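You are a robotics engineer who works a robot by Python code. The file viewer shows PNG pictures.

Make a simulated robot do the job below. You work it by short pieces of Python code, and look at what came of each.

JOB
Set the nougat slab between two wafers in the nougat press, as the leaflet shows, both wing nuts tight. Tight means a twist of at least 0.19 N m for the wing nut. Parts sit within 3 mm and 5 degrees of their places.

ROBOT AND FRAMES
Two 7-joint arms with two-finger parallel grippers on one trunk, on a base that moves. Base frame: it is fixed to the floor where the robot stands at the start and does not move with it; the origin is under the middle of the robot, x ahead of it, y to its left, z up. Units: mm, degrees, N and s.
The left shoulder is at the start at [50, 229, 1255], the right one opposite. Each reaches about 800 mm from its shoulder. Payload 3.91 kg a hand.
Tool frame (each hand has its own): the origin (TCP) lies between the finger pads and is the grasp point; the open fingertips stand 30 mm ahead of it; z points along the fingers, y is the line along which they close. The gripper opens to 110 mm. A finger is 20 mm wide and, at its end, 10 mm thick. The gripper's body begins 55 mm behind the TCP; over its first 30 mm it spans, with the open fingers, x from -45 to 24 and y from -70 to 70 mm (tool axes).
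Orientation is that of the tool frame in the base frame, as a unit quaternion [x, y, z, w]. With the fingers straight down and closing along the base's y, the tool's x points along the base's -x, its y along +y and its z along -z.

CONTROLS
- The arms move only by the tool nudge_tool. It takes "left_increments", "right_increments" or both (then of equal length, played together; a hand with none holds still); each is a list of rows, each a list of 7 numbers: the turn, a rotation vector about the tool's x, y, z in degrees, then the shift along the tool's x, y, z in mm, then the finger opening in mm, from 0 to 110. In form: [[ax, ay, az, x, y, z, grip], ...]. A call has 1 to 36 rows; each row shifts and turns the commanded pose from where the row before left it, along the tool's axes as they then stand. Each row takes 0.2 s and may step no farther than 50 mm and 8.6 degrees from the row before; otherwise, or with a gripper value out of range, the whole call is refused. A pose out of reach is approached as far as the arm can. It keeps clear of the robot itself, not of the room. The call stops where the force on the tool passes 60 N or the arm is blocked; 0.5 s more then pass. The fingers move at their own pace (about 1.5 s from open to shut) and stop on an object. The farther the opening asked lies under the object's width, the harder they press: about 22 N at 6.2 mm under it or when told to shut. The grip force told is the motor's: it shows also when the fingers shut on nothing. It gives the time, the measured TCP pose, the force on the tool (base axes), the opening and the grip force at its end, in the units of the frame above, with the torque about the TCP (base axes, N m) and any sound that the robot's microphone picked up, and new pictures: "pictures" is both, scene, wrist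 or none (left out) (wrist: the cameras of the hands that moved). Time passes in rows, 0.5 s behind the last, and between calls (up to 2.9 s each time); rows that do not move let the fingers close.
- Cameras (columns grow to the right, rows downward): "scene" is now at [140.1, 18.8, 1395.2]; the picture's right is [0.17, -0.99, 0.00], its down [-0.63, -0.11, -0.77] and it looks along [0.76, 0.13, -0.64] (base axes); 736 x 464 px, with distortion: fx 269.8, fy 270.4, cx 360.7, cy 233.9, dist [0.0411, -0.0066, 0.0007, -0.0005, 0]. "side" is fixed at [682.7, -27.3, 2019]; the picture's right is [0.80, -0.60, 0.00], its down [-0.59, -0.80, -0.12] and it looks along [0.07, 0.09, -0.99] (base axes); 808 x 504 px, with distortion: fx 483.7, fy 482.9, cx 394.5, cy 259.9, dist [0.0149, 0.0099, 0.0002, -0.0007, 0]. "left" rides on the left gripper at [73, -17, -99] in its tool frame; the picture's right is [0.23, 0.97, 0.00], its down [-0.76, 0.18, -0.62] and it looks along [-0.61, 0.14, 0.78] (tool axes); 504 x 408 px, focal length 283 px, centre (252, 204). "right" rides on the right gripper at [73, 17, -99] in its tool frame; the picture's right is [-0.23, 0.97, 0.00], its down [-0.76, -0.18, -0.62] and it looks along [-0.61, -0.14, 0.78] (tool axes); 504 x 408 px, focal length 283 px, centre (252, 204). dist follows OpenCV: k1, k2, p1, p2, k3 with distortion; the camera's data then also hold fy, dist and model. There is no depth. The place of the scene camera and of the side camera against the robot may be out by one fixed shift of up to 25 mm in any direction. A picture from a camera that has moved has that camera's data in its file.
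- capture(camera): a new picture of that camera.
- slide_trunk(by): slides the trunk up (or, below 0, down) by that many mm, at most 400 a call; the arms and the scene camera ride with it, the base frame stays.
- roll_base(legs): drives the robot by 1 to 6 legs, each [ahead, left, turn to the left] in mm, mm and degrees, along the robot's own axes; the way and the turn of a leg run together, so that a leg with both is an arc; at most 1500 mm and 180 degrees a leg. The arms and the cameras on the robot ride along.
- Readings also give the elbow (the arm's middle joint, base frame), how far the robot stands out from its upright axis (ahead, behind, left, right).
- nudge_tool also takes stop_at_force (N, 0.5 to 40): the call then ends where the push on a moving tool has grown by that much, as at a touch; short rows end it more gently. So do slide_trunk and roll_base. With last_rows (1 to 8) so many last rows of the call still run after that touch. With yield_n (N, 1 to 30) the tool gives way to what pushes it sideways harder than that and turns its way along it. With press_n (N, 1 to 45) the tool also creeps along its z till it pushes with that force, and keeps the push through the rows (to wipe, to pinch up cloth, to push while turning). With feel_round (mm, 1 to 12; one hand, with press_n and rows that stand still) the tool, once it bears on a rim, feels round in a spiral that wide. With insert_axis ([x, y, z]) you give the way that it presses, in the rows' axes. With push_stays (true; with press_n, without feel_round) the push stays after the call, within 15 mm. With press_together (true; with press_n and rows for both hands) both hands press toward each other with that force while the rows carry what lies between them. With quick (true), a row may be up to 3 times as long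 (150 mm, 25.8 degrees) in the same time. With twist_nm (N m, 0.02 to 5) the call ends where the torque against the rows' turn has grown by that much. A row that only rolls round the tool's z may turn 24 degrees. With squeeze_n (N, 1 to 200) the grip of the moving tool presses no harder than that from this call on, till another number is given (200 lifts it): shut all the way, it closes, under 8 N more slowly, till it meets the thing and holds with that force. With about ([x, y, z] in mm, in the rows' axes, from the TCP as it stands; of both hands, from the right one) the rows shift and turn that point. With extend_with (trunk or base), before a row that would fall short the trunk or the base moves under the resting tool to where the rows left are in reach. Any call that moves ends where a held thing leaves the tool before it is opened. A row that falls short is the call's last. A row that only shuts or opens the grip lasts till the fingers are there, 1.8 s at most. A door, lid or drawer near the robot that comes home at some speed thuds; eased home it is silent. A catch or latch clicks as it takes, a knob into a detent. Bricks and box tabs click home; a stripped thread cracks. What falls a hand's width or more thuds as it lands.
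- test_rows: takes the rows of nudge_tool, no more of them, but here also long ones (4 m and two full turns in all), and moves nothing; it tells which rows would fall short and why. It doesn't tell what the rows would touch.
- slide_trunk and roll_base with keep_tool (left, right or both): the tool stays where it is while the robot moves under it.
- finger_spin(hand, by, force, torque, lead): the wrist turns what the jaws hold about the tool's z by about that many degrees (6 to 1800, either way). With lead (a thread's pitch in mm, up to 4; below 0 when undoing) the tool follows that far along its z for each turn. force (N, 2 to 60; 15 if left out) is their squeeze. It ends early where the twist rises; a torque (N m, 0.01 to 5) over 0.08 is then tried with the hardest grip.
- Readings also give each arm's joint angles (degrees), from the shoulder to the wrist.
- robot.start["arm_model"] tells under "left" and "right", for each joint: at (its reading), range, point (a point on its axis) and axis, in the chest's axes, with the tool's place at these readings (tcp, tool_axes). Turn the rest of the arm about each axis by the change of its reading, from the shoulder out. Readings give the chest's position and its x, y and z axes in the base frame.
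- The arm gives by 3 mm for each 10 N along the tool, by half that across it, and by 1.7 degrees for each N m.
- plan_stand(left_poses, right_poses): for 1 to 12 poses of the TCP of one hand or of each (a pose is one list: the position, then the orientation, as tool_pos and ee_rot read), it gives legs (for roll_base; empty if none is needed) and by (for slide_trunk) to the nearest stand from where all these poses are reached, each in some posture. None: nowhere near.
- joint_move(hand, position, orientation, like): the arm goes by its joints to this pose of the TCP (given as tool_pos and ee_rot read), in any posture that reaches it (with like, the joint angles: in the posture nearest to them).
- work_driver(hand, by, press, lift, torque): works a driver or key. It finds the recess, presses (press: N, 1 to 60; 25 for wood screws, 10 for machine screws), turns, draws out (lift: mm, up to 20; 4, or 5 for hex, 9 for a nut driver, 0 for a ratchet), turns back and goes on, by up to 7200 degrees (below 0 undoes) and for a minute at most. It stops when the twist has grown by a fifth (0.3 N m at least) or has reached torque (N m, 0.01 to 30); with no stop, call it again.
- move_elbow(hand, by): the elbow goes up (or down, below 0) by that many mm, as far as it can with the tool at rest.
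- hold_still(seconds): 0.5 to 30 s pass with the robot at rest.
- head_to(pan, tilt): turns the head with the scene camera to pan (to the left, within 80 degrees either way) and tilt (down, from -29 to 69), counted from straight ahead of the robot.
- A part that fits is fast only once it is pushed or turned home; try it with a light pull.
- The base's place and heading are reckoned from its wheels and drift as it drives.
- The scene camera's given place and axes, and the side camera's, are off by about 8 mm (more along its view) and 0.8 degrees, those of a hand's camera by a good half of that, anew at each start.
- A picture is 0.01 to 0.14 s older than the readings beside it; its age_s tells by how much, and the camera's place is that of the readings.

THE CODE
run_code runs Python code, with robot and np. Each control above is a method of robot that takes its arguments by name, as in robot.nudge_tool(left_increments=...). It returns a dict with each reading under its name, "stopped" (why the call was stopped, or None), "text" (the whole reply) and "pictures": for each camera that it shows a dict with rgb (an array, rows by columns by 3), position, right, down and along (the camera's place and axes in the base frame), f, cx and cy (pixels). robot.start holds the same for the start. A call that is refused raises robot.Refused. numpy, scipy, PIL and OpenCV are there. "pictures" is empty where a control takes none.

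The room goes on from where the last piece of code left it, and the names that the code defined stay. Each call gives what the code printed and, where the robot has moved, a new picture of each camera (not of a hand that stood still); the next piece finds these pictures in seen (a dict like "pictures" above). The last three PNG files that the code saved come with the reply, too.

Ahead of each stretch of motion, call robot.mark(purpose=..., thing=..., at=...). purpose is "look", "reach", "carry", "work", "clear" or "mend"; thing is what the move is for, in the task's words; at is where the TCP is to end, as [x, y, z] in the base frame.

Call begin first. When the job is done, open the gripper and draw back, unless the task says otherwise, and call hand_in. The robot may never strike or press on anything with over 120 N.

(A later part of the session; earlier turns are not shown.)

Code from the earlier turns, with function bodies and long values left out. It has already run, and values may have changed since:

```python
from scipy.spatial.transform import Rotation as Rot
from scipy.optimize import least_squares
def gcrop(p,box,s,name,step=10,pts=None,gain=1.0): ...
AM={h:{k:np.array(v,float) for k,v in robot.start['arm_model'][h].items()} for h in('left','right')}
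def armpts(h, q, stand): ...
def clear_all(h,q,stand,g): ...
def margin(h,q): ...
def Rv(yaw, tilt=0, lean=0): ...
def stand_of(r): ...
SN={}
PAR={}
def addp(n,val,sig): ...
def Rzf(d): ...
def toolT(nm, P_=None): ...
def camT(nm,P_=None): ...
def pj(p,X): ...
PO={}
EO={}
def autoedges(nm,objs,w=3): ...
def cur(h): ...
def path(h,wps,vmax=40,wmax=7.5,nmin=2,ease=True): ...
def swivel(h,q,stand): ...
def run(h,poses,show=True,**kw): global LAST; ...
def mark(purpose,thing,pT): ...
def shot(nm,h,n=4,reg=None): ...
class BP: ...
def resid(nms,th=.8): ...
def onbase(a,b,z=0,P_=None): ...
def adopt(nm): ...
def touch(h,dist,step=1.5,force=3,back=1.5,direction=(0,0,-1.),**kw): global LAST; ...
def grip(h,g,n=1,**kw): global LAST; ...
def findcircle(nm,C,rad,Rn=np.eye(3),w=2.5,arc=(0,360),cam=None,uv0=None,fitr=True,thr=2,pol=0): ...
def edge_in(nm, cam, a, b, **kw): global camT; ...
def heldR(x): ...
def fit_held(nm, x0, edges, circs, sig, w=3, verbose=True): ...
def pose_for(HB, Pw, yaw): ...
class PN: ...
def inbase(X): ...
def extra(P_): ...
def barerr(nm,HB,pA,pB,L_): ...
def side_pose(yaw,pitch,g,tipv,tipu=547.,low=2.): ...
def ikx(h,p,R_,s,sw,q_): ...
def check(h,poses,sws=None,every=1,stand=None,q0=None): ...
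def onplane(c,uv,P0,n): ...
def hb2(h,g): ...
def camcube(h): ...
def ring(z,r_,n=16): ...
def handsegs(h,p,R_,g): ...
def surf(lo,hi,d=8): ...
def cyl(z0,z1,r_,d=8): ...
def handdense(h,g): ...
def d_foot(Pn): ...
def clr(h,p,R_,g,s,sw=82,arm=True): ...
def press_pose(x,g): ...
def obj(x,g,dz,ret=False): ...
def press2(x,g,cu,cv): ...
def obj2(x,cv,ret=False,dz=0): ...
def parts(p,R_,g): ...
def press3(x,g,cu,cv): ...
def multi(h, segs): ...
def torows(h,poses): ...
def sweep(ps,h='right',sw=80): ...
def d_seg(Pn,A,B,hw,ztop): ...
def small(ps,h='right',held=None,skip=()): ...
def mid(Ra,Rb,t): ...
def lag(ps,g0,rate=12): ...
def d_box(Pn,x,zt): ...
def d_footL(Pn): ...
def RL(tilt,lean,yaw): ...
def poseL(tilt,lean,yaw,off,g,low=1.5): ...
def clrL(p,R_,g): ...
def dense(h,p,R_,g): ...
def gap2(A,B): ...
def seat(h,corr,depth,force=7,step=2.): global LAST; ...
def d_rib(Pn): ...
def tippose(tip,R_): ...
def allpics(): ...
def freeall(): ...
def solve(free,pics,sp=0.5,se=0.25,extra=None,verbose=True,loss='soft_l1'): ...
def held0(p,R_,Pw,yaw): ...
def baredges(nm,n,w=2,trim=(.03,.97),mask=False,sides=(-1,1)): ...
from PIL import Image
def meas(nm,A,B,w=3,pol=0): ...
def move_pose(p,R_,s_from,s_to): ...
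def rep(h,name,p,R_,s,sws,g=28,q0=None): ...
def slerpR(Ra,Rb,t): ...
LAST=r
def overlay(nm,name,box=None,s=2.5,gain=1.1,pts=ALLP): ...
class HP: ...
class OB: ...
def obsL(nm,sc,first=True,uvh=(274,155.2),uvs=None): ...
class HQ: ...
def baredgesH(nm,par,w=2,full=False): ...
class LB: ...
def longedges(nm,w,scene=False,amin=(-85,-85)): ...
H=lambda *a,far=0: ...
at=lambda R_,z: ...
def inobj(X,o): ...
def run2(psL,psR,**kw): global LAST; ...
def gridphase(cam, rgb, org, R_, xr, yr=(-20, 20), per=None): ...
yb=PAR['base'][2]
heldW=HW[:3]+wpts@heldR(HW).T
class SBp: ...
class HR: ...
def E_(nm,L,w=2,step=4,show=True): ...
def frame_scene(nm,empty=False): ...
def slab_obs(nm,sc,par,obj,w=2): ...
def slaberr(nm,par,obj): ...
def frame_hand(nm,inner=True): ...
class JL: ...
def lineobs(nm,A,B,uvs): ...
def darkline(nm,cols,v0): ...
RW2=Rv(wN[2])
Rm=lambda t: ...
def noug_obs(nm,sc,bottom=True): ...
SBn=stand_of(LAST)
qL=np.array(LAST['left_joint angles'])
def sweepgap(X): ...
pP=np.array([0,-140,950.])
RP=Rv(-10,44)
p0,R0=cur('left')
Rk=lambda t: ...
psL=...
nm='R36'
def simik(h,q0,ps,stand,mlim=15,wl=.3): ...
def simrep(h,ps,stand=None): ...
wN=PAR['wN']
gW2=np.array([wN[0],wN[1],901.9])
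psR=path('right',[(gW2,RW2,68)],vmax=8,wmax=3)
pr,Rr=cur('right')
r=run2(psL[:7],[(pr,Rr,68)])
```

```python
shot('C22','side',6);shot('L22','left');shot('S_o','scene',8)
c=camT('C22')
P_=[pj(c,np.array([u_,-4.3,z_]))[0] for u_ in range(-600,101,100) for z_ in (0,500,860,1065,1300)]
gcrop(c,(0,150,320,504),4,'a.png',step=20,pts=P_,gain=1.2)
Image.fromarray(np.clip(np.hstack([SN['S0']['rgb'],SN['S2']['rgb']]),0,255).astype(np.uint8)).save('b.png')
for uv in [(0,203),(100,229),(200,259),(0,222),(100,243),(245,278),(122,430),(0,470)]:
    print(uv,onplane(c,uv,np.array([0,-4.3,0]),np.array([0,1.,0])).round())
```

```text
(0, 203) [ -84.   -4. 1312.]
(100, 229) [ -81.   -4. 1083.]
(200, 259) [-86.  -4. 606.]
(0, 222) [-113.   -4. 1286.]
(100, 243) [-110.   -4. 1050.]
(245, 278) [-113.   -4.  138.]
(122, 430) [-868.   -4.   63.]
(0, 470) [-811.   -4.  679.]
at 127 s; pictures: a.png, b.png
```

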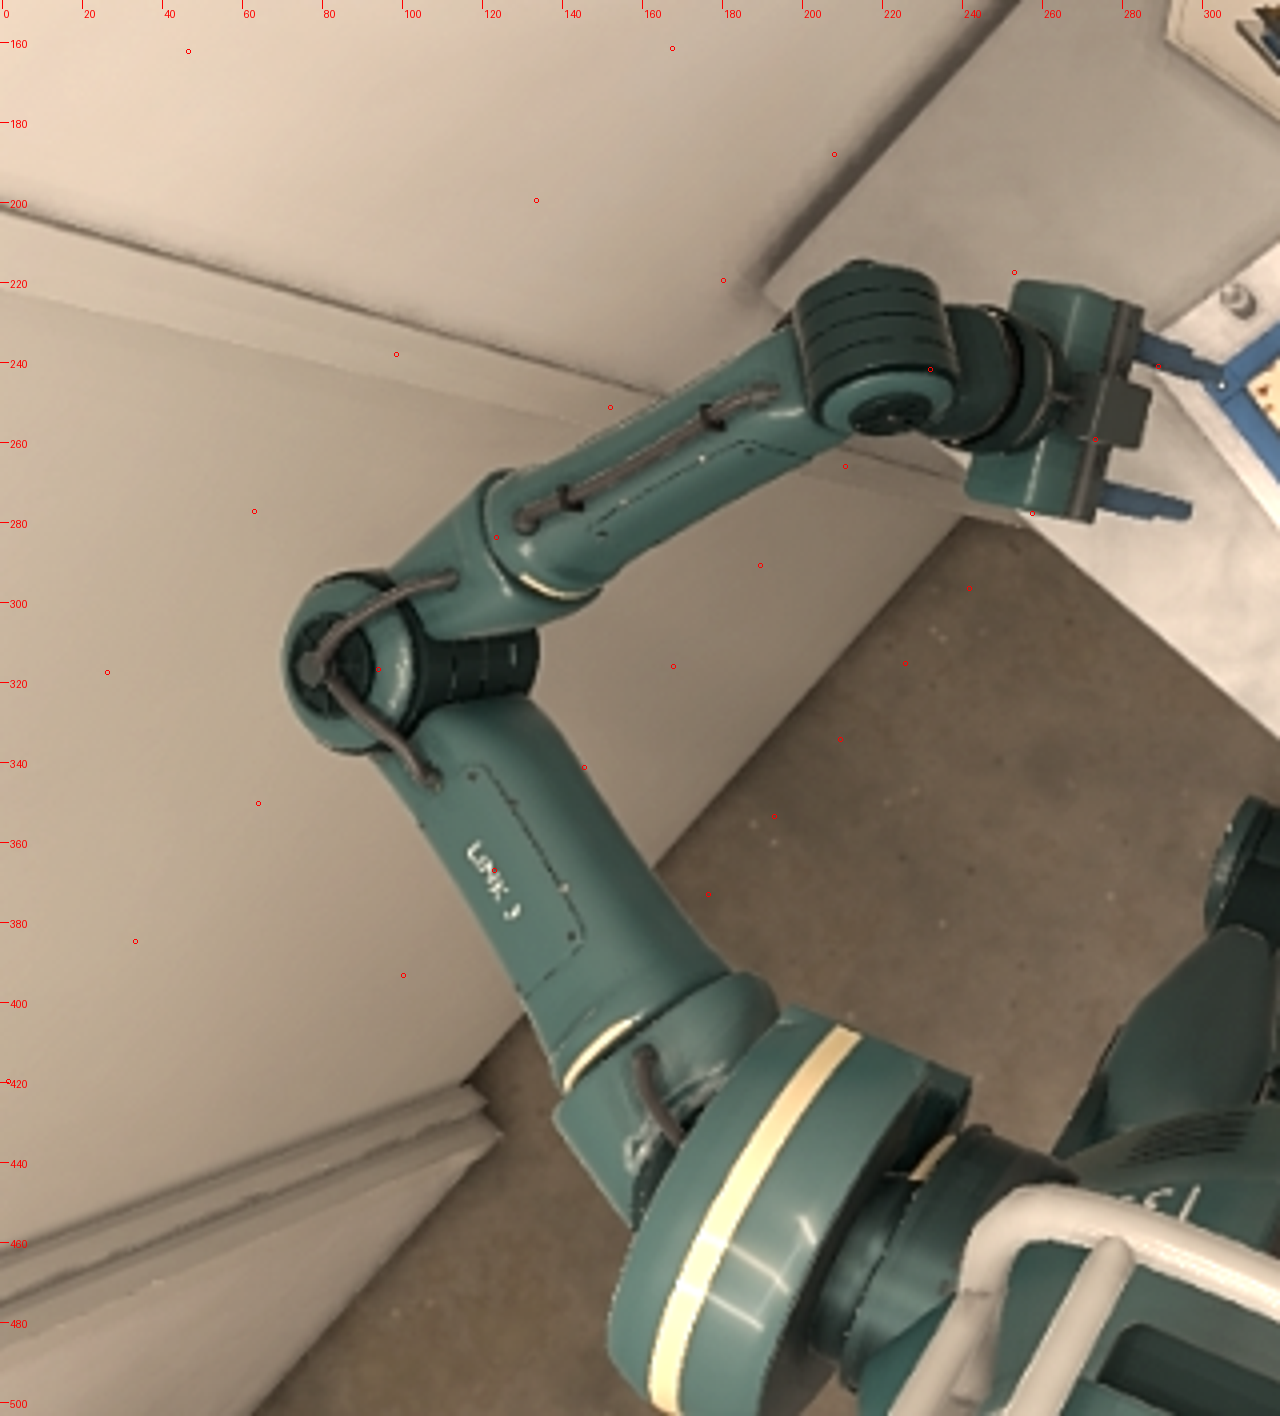

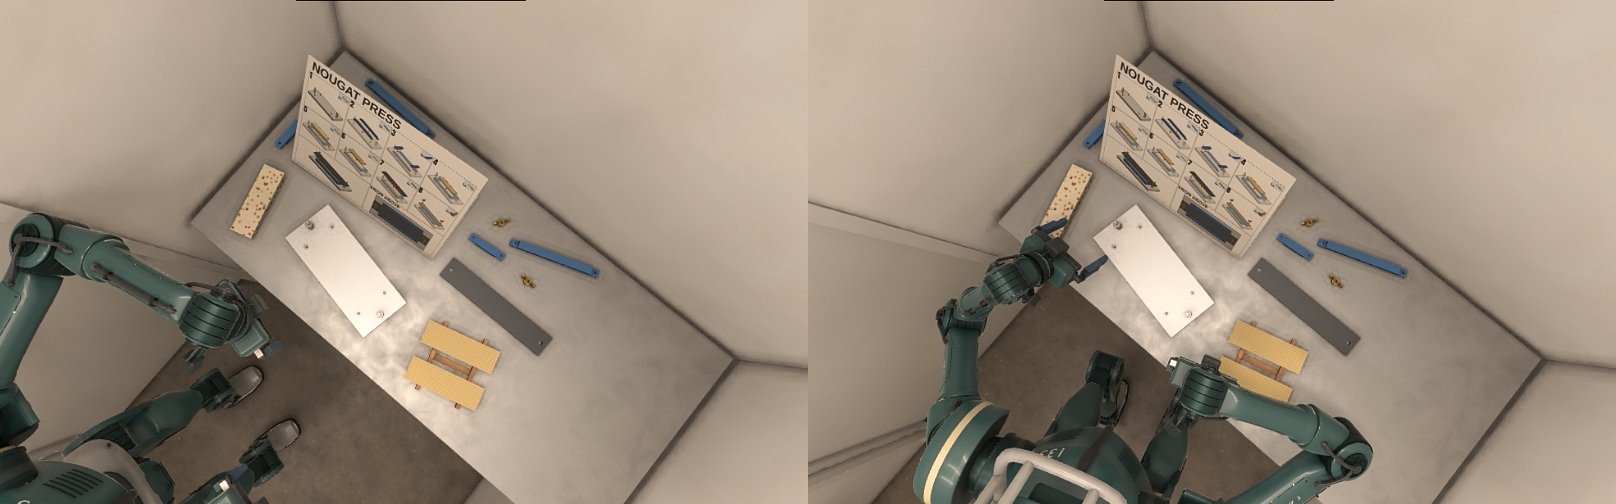

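```python
mark('reach','wafer',gW2)
r=run2(psL[7:],psR)
shot('R37','right');nm='R37';PO[nm]={};EO[nm]=autoedges(nm,['wN'],3);solve(['n_R37'],[nm],verbose=['n_R37']);resid([nm])
for n_,xr in(('R36',(-60,86)),('R37',(-60,60))):
    c=camT(n_);g_=gridphase(c,c['rgb'],np.array([wN[0],wN[1],wN[5]]),Rzf(wN[2]),xr);k=np.polyfit(np.round((g_-g_[np.argmin(abs(g_))])/np.median(np.diff(g_))),g_,1);print(n_,k)
p_,R_=toolT(nm);print(inobj(p_,'wN'),'tip under wafer top',wN[5]-(p_[2]-29.5),np.degrees(Rot.from_matrix(R_@RW2.T).as_rotvec()))
```

```text
t 129.5 stopped None stand [-245.7 -643.3   17.9 1100. ]
left tcpT [  -0.2 -138.1  950.2] q [59.3, 108.9, -68.8, 123.2, 108.5, -35.5, -21.0] elbowT [-423. -147. 1150.] open 63.8 gf 0.1 F [-0.1, -0.1, 0.3] M [-0.02, 0.02, 0.02]
right tcpT [  98.1 -719.   902.1] q [83.5, 55.4, -85.0, 137.4, -92.9, 92.3, -5.6] elbowT [  129. -1020.  1079.] open 67.8 gf 0.0 F [0.4, -0.2, 0.5] M [-0.02, 0.02, 0.0]
["left joints allow a turn about the tool's z of: [150.0, -230.0]", "right joints allow a turn about the tool's z of: [170.0, -160.0]", 'stops so far: 1']
   err left [-0.2  1.9  0.2] [-0.22 -0.26 -0.09] swivel 102.0
   err right [-1.4  1.   0.2] [ 0.24 -0.08 -0.15] swivel 87.0
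cost 1.5 n 80
n_R37 [ 1.01  0.36 -0.12 -0.   -0.   -0.02] +- [0.46 0.8  0.18 0.06 0.06 0.05]
R37 {} [0.0, -0.0]
R36 [ 5.53 -0.01]
R37 [ 5.53 -1.27]
[ -1.43  -0.43 901.42] tip under wafer top 4.385420762655599 [ 0.24 -0.03 -0.09]
at 129 s; pictures: scene, right, left, side
```

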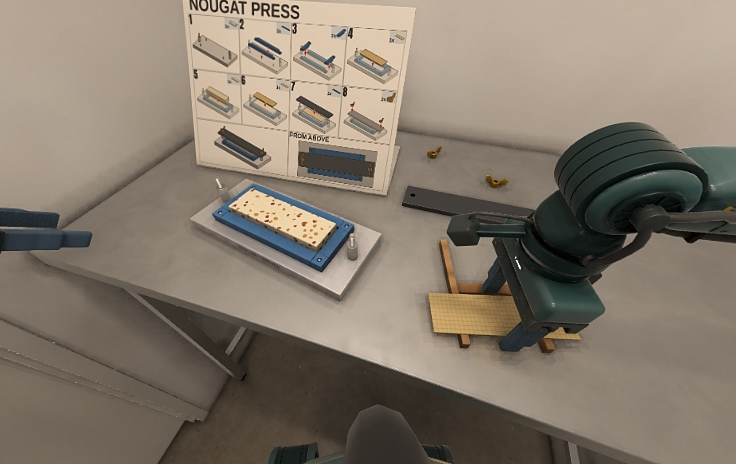

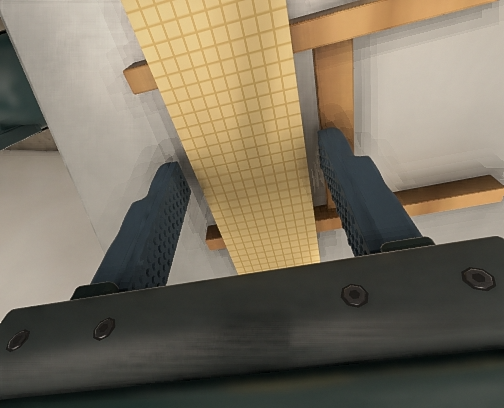

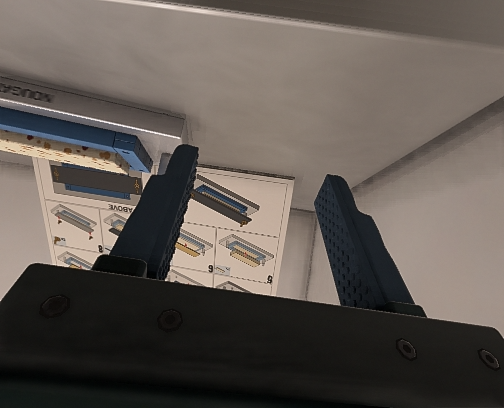

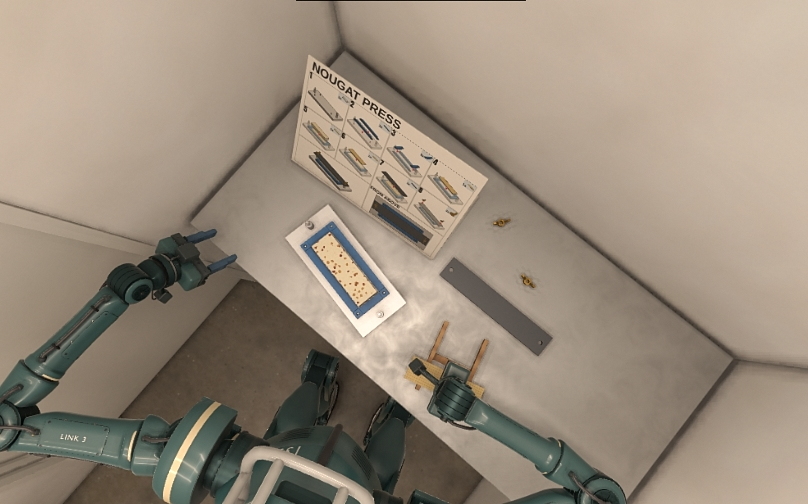

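```python
d=Rzf(wN[2])@np.array([1.27,0,0]);PAR['n_R37'][:3]+=Rzf(PAR['reg3'][2])@d
p_,R_=toolT('R37');print(inobj(p_,'wN'));HW2=held0(p_,R_,np.array([wN[0],wN[1],wN[5]]),wN[2]);HW2[1]=0;HW2[3]=0;print(HW2)
adopt('R37')
r=grip('right',0,squeeze_n=2.5)
assert 54<r['right_opening']<55.6
pWh,RWh=pose_for(HW2,onbase(-.2,0.2,26+4.4+8),yb);p0,R0=cur('right')
wps=[(p0+[0,0,22],R0),(p0+[4,45,66],slerpR(R0,RWh,.15)),(np.r_[(p0[:2]*.4+pWh[:2]*.6),981],slerpR(R0,RWh,.7)),(np.r_[pWh[0]-1,pWh[1]-14,972],RWh),(pWh,RWh)]
ps=path('right',wps,vmax=28,wmax=6)
small([(a,b,55) for a,b,c_ in ps],'right',heldW,skip=('sR',));check('right',ps)
mark('carry','wafer',pWh-[0,0,8])
r=run('right',ps)
shot('R38','right');shot('S_p','scene',8)
overlay('R38','a.png',s=2.5);gcrop(SN['S_p'],(190,160,390,300),7,'b.png',step=10,gain=1.1)
```

```text
[ -0.16  -0.43 901.42]
[-0.26  0.   25.11  0.   -0.22  0.09]
adopt shift [-0.46  0.04 -0.48] [ 0.24 -0.03 -0.09]
t 131.3 stopped None stand [-245.7 -643.3   17.9 1100. ]
right tcpT [  98.6 -718.9  902.1] q [83.4, 55.3, -84.9, 137.0, -92.4, 92.5, -5.9] elbowT [  130. -1020.  1081.] open 54.7 gf 3.0 F [-0.2, -0.3, -0.2] M [0.0, -0.01, -0.02]
["right joints allow a turn about the tool's z of: [170.0, -160.0]", 'stops so far: 1']
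small {'studR': (18, 12)}
 sw 87.0 rows 16 margin (6, 4) D 544 qend [ 91. -11. -84.  62. -92.  95.  12.] {'fing.table': (21, 0)}
t 135.0 stopped None stand [-245.4 -644.3   17.9 1103. ]
right tcpT [ 150.8 -378.3  943.1] q [92.5, -11.4, -87.3, 60.9, -89.0, 93.4, 11.5] elbowT [ 135. -675. 1119.] open 54.7 gf 2.6 F [0.1, 1.0, -0.3] M [-0.03, 0.01, 0.04]
["right joints allow a turn about the tool's z of: [160.0, -180.0]", 'stops so far: 1']
   err [-0.2  0.2 -2.5] [-0.33 -0.08  0.15] swivel 89.0
at 135 s; pictures: scene, right, side, a.png, b.png
```

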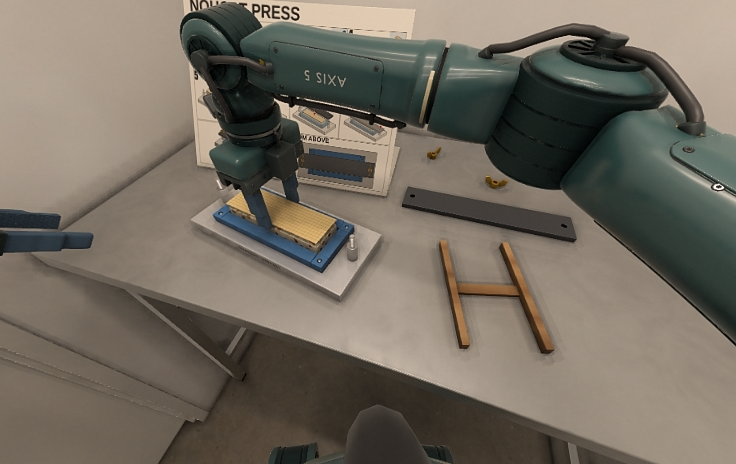

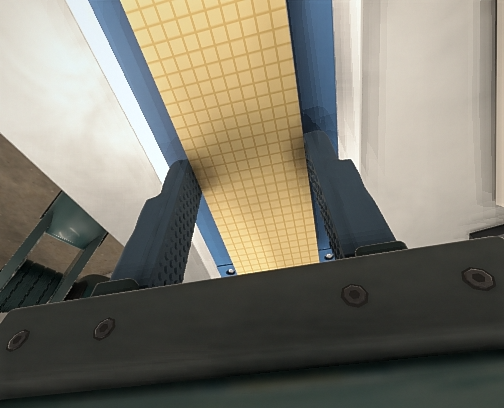

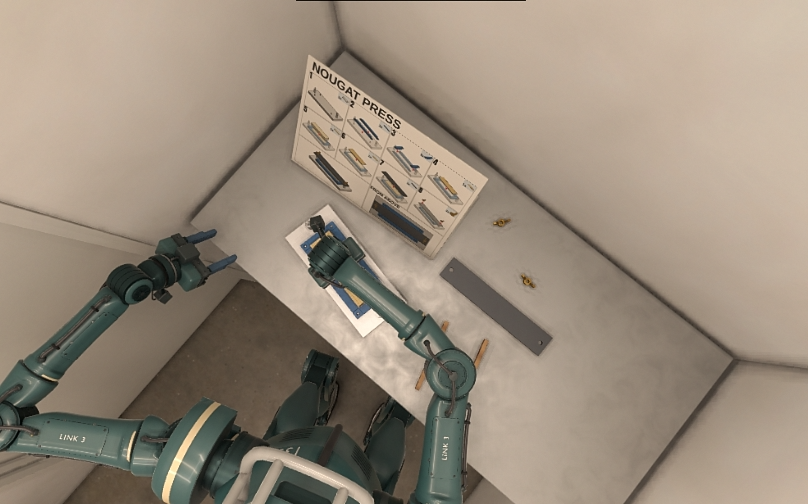

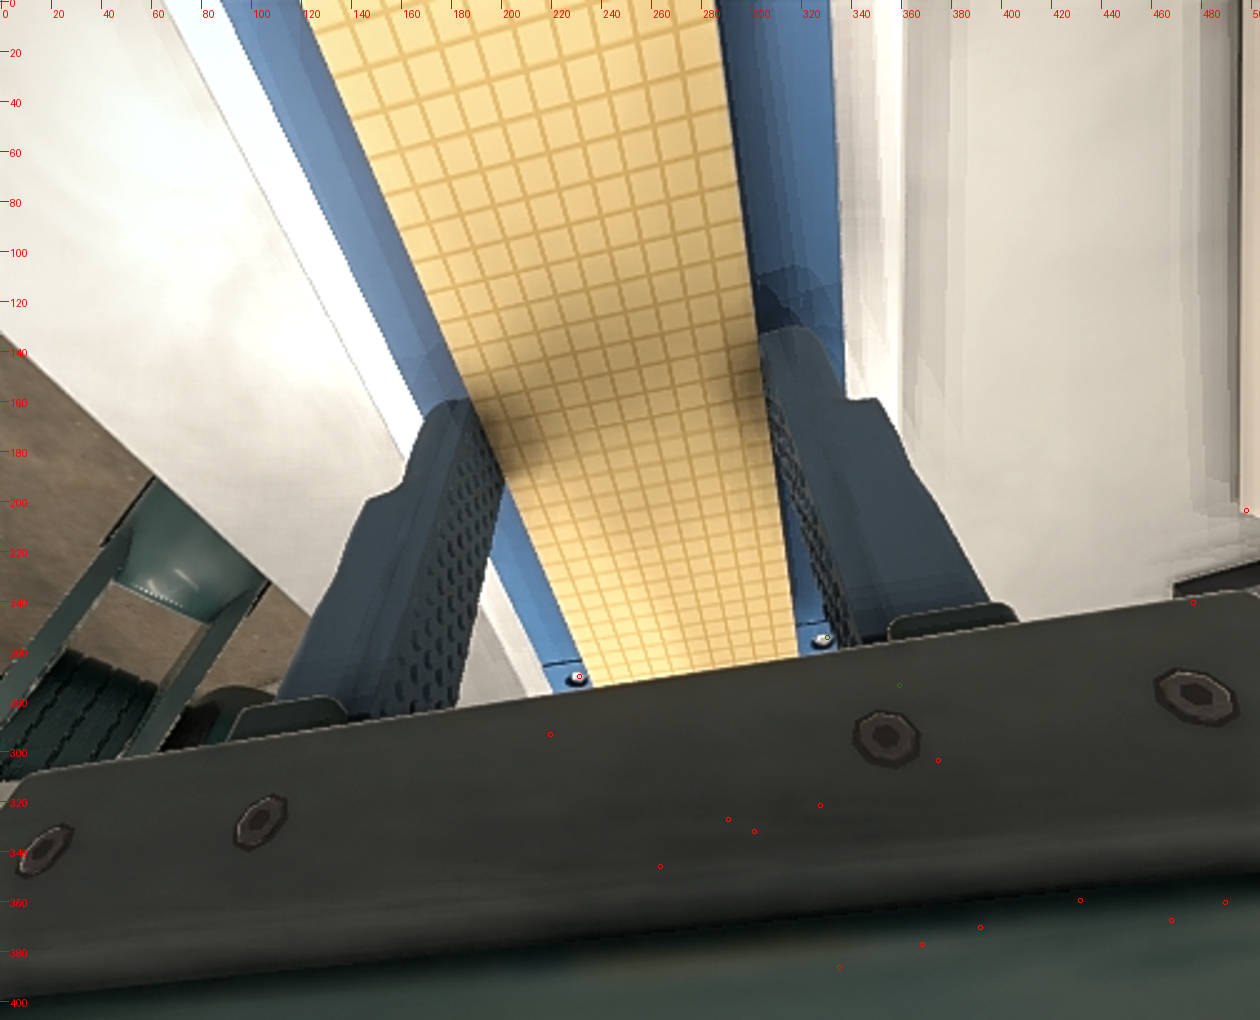

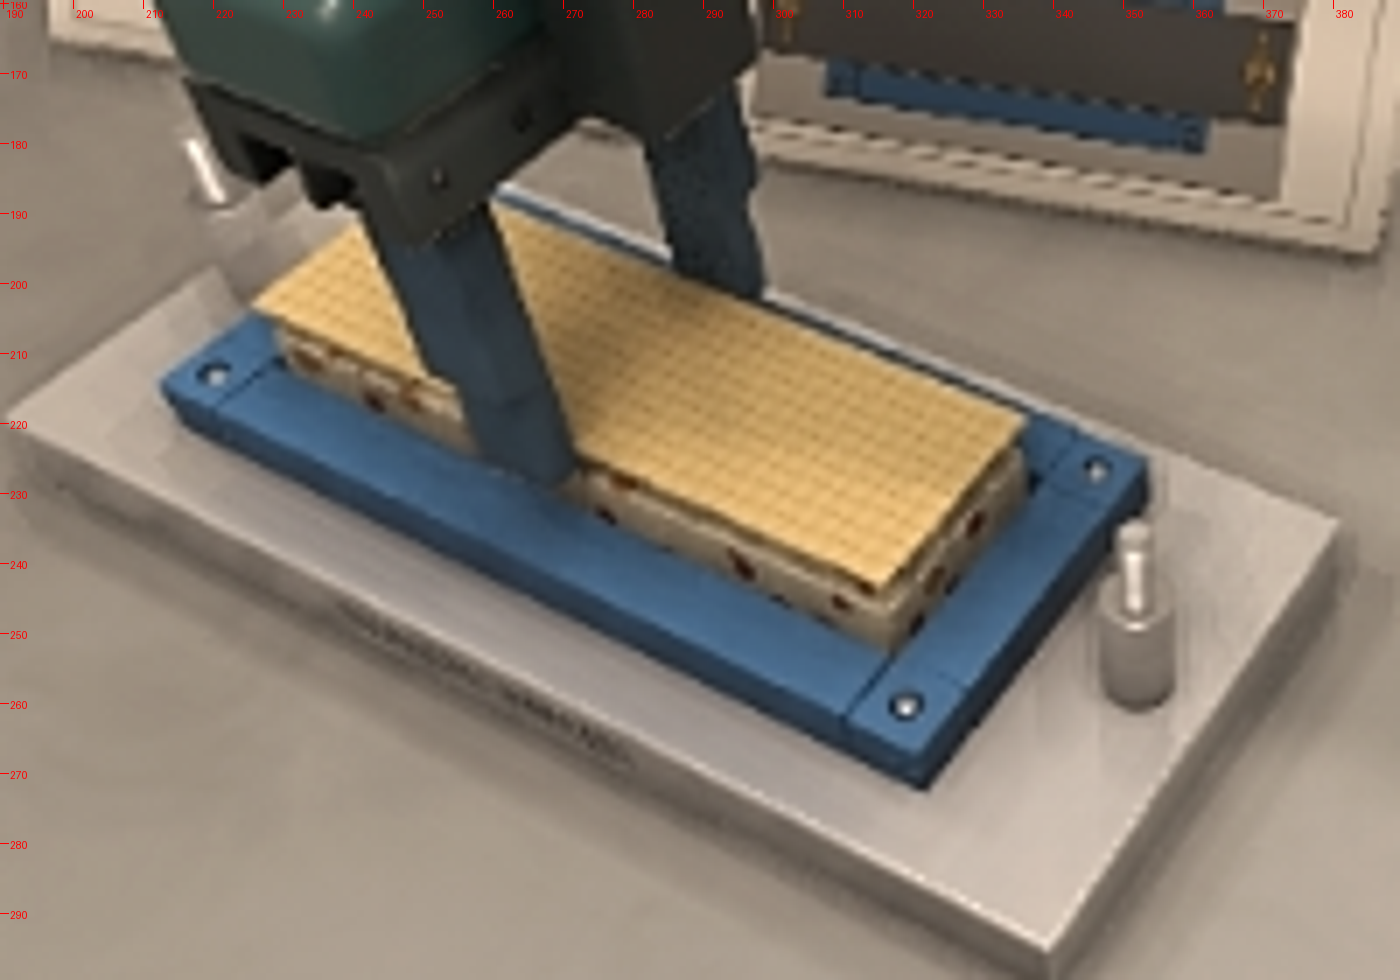

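```python
addp('hW2',HW2,[.3,.15,.3,.2,1,.3]);nm='R38';sc='S_p';PO[nm]={PN(1,-1,1):(230.5,270.3),PN(1,1,1):(328.7,255)};PO[sc]={}
def frame_scene2(sc): return E_(sc,[(LB(0,-80,-1,1),LB(0,80,-1,1)),(LB(0,-80,-1,0),LB(0,80,-1,0)),(SBp(1,-44,1,1),SBp(1,10,1,1)),(SBp(0,-44,-1,1),SBp(0,-25,-1,1)),('NR','FR')],1.5,3,False)
for it in range(3):
    Eh,Es=slab_obs(nm,sc,'hW2','wN')
    EO[nm]=Eh+E_(nm,[(LB(1,-70,1,1),LB(1,-15,1,1)),(LB(0,50,-1,1),LB(0,85,-1,1))],3 if it==0 else 2,5,False);EO[sc]=Es+frame_scene2(sc)+autoedges(sc,['plate'],2)
    solve(['n_R38','n_S_p','hW2'],[nm,sc],sp=.4,verbose=['n_R38','n_S_p','hW2'] if it==2 else [])
resid([nm,sc]);slaberr(nm,'hW2','wN')
```

```text
R38 [27, 12, 24, 11]
S_p [10, 14, 22, 5, 8]
R38 [27, 12, 23, 11]
S_p [10, 14, 19, 5, 8]
R38 [27, 12, 23, 11]
S_p [10, 14, 19, 5, 8]
cost 22.9 n 309
n_R38 [ 0.89 -0.11 -0.4  -0.   -0.03  0.03] +- [0.09 0.4  0.23 0.06 0.07 0.06]
n_S_p [-0.29  0.68 -0.24 -0.   -0.06 -0.07] +- [0.22 0.4  0.25 0.04 0.03 0.04]
hW2 [ 0.44  0.1  24.98  0.07 -0.01 -0.02] +- [0.42 0.04 0.14 0.04 0.1  0.26]
R38 {} [-0.06, -0.01, 0.14, 0.04, 0.03, -0.07]
S_p {} [0.11, -0.16, -0.07, 0.06, -0.31, 0.01, 0.08, 0.13, 0.15, -0.44, 0.03, -0.01, -0.02]
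end 1 [-89.12   0.13  34.87] end -1 [87.86  0.81 35.25] centre [-0.63  0.47 35.06] frame a [-90.69  90.28] b [-28.99  29.9 ]
at 135 s; pictures: none, as the robot has not moved
```

```python
adopt('R38')
pS,RS=pose_for(PAR['hW2'],onbase(-.2,.2,30.6),yb);p0,R0=cur('right');print(pS-p0)
r=run('right',[(pS+[0,0,2],RS,0),(pS,RS,0)],stop_at_force=2.5)
print(r['right_wrist_force'])
mark('clear','wafer',pS)
r=grip('right',68)
shot('R39','right');shot('S_q','scene',8)
overlay('R39','a.png',s=2.5);gcrop(SN['S_q'],(190,160,390,300),7,'b.png',step=10,gain=1.1)
```

```text
adopt shift [ 0.1  -0.14 -3.47] [-0.36 -0.05  0.29]
[-0.26 -0.44 -4.46]
t 135.7 stopped None stand [-245.4 -644.3   17.9 1103. ]
right tcpT [ 150.3 -377.7  938.5] q [92.0, -11.1, -87.2, 61.2, -88.9, 92.9, 11.4] elbowT [ 134. -679. 1115.] open 54.7 gf 2.5 F [0.4, 0.0, 0.9] M [0.02, -0.04, -0.02]
["right joints allow a turn about the tool's z of: [160.0, -180.0]", 'stops so far: 1']
   err [-0.6  1.5  0.9] [0.2  0.51 0.08] swivel 89.0
[0.4, 0.0, 0.9]
t 136.2 stopped None stand [-245.4 -644.3   17.9 1103. ]
right tcpT [ 150.5 -378.3  937.7] q [91.9, -11.1, -87.3, 61.2, -89.0, 92.9, 11.5] elbowT [ 134. -679. 1115.] open 67.9 gf 0.0 F [0.1, -0.1, 0.7] M [0.02, 0.02, -0.03]
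["right joints allow a turn about the tool's z of: [160.0, -180.0]", 'stops so far: 1']
at 136 s; pictures: scene, right, side, a.png, b.png
```

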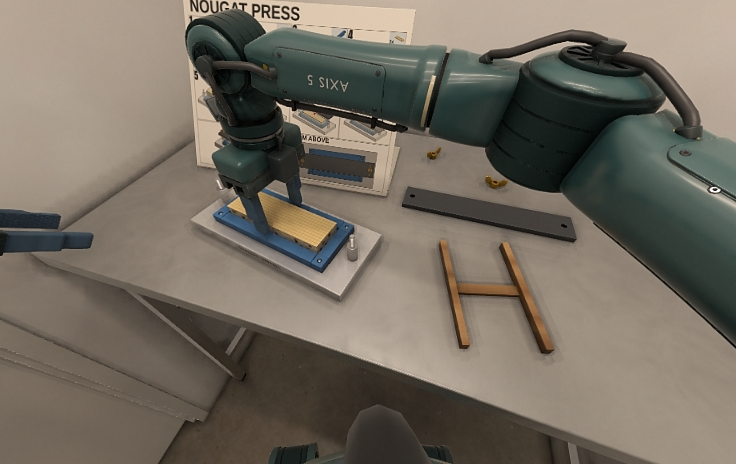

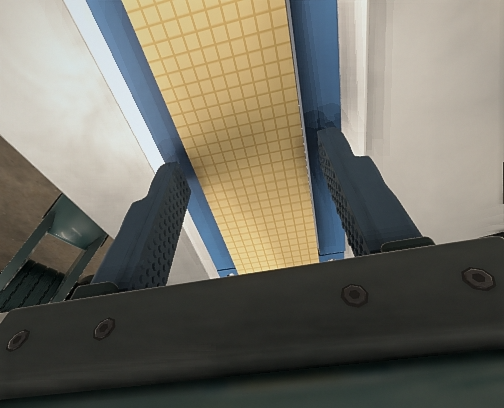

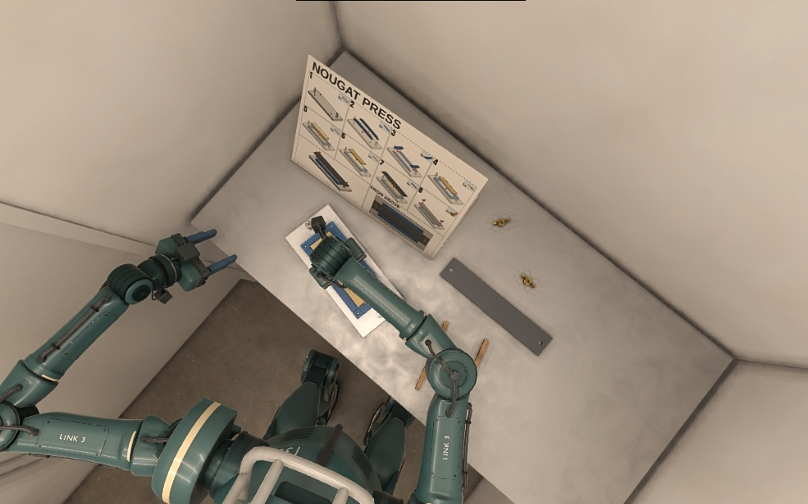

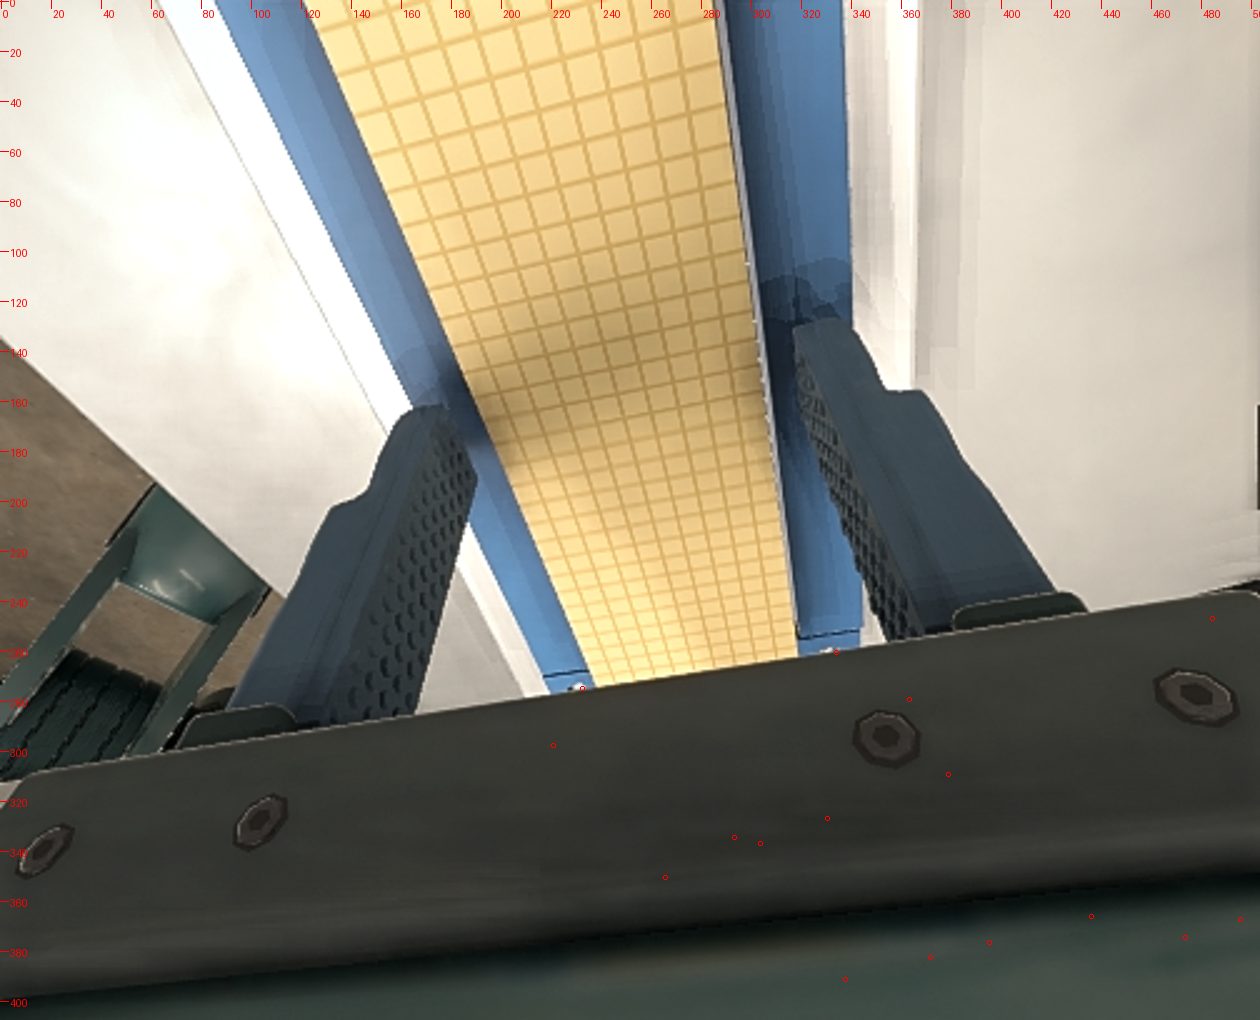

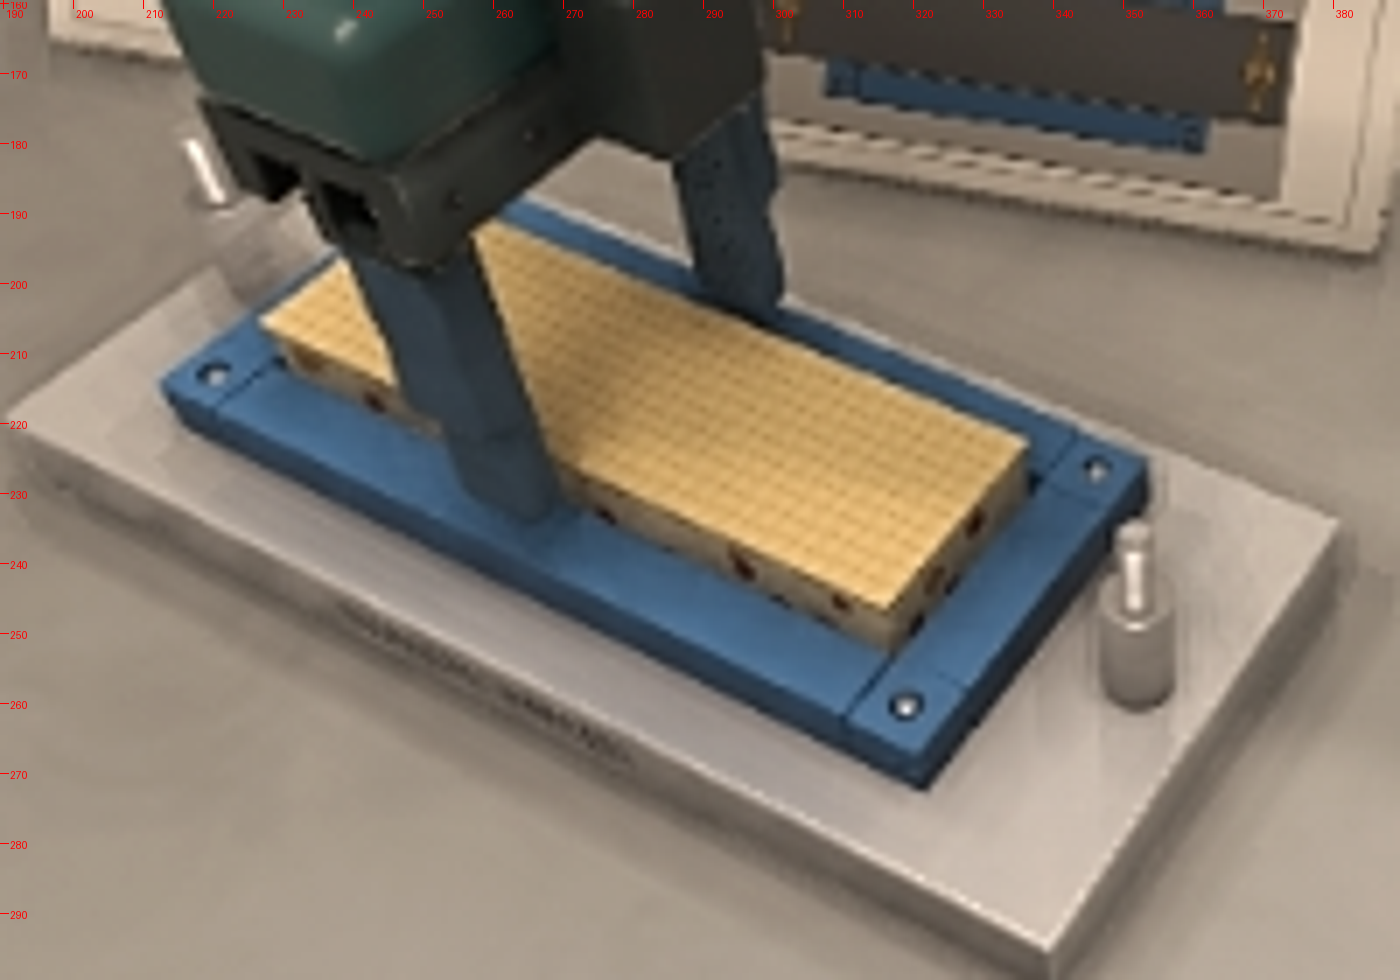

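```python
PLt=PAR['plate'];gP=np.array([PLt[0],PLt[1],888.5+1.6]);RPl=Rv(PLt[2]);p0,R0=cur('right')
ps=path('right',[(p0+[0,-2,18],R0,68),(p0+[14,-50,38],slerpR(R0,RPl,.1),68),(np.array([222,-560,972.]),slerpR(R0,RPl,.6),68),(gP+[-14,14,62],RPl,68),(gP+[0,0,38],RPl,68)],vmax=34,wmax=7)
for q in ps: print(q[0].round())
small(ps,skip=('sR',));check('right',ps)
mark('reach','press plate',gP)
r=run('right',ps)
shot('R40','right');shot('S_r','scene',8);shot('C23','side',8)
overlay('R40','a.png',s=2.5);gcrop(SN['S_r'],(190,160,390,300),7,'b.png',step=10,gain=1.1)
```

```text
[ 151. -380.  951.]
[ 154. -393.  966.]
[ 165. -430.  976.]
[ 177. -463.  975.]
[ 191. -496.  975.]
[ 206. -528.  973.]
[ 222. -560.  972.]
[ 239. -593.  970.]
[ 258. -627.  967.]
[ 277. -658.  961.]
[ 296. -683.  954.]
[ 307. -696.  939.]
[ 313. -700.  928.]
small {'studR': (19, 4), 'plate': (29, 12)}
 sw 89.0 rows 13 margin (11, 2) D 544 qend [ 90.  43. -87.  89. -90.  93. -26.] {'fing.table': (38, 12)}
t 139.2 stopped None stand [-245.4 -644.3   17.9 1103. ]
right tcpT [ 313.2 -700.4  927.7] q [88.3, 43.1, -84.6, 88.6, -90.9, 94.2, -26.6] elbowT [ 163. -960. 1096.] open 67.9 gf 0.1 F [-0.5, -0.6, -0.2] M [-0.01, -0.01, -0.03]
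["right joints allow a turn about the tool's z of: [200.0, -140.0]", 'stops so far: 1']
   err [ 0.6  0.1 -0.4] [ 0.22  0.46 -0.09] swivel 86.0
at 139 s; pictures: scene, right, side, a.png, b.png
```

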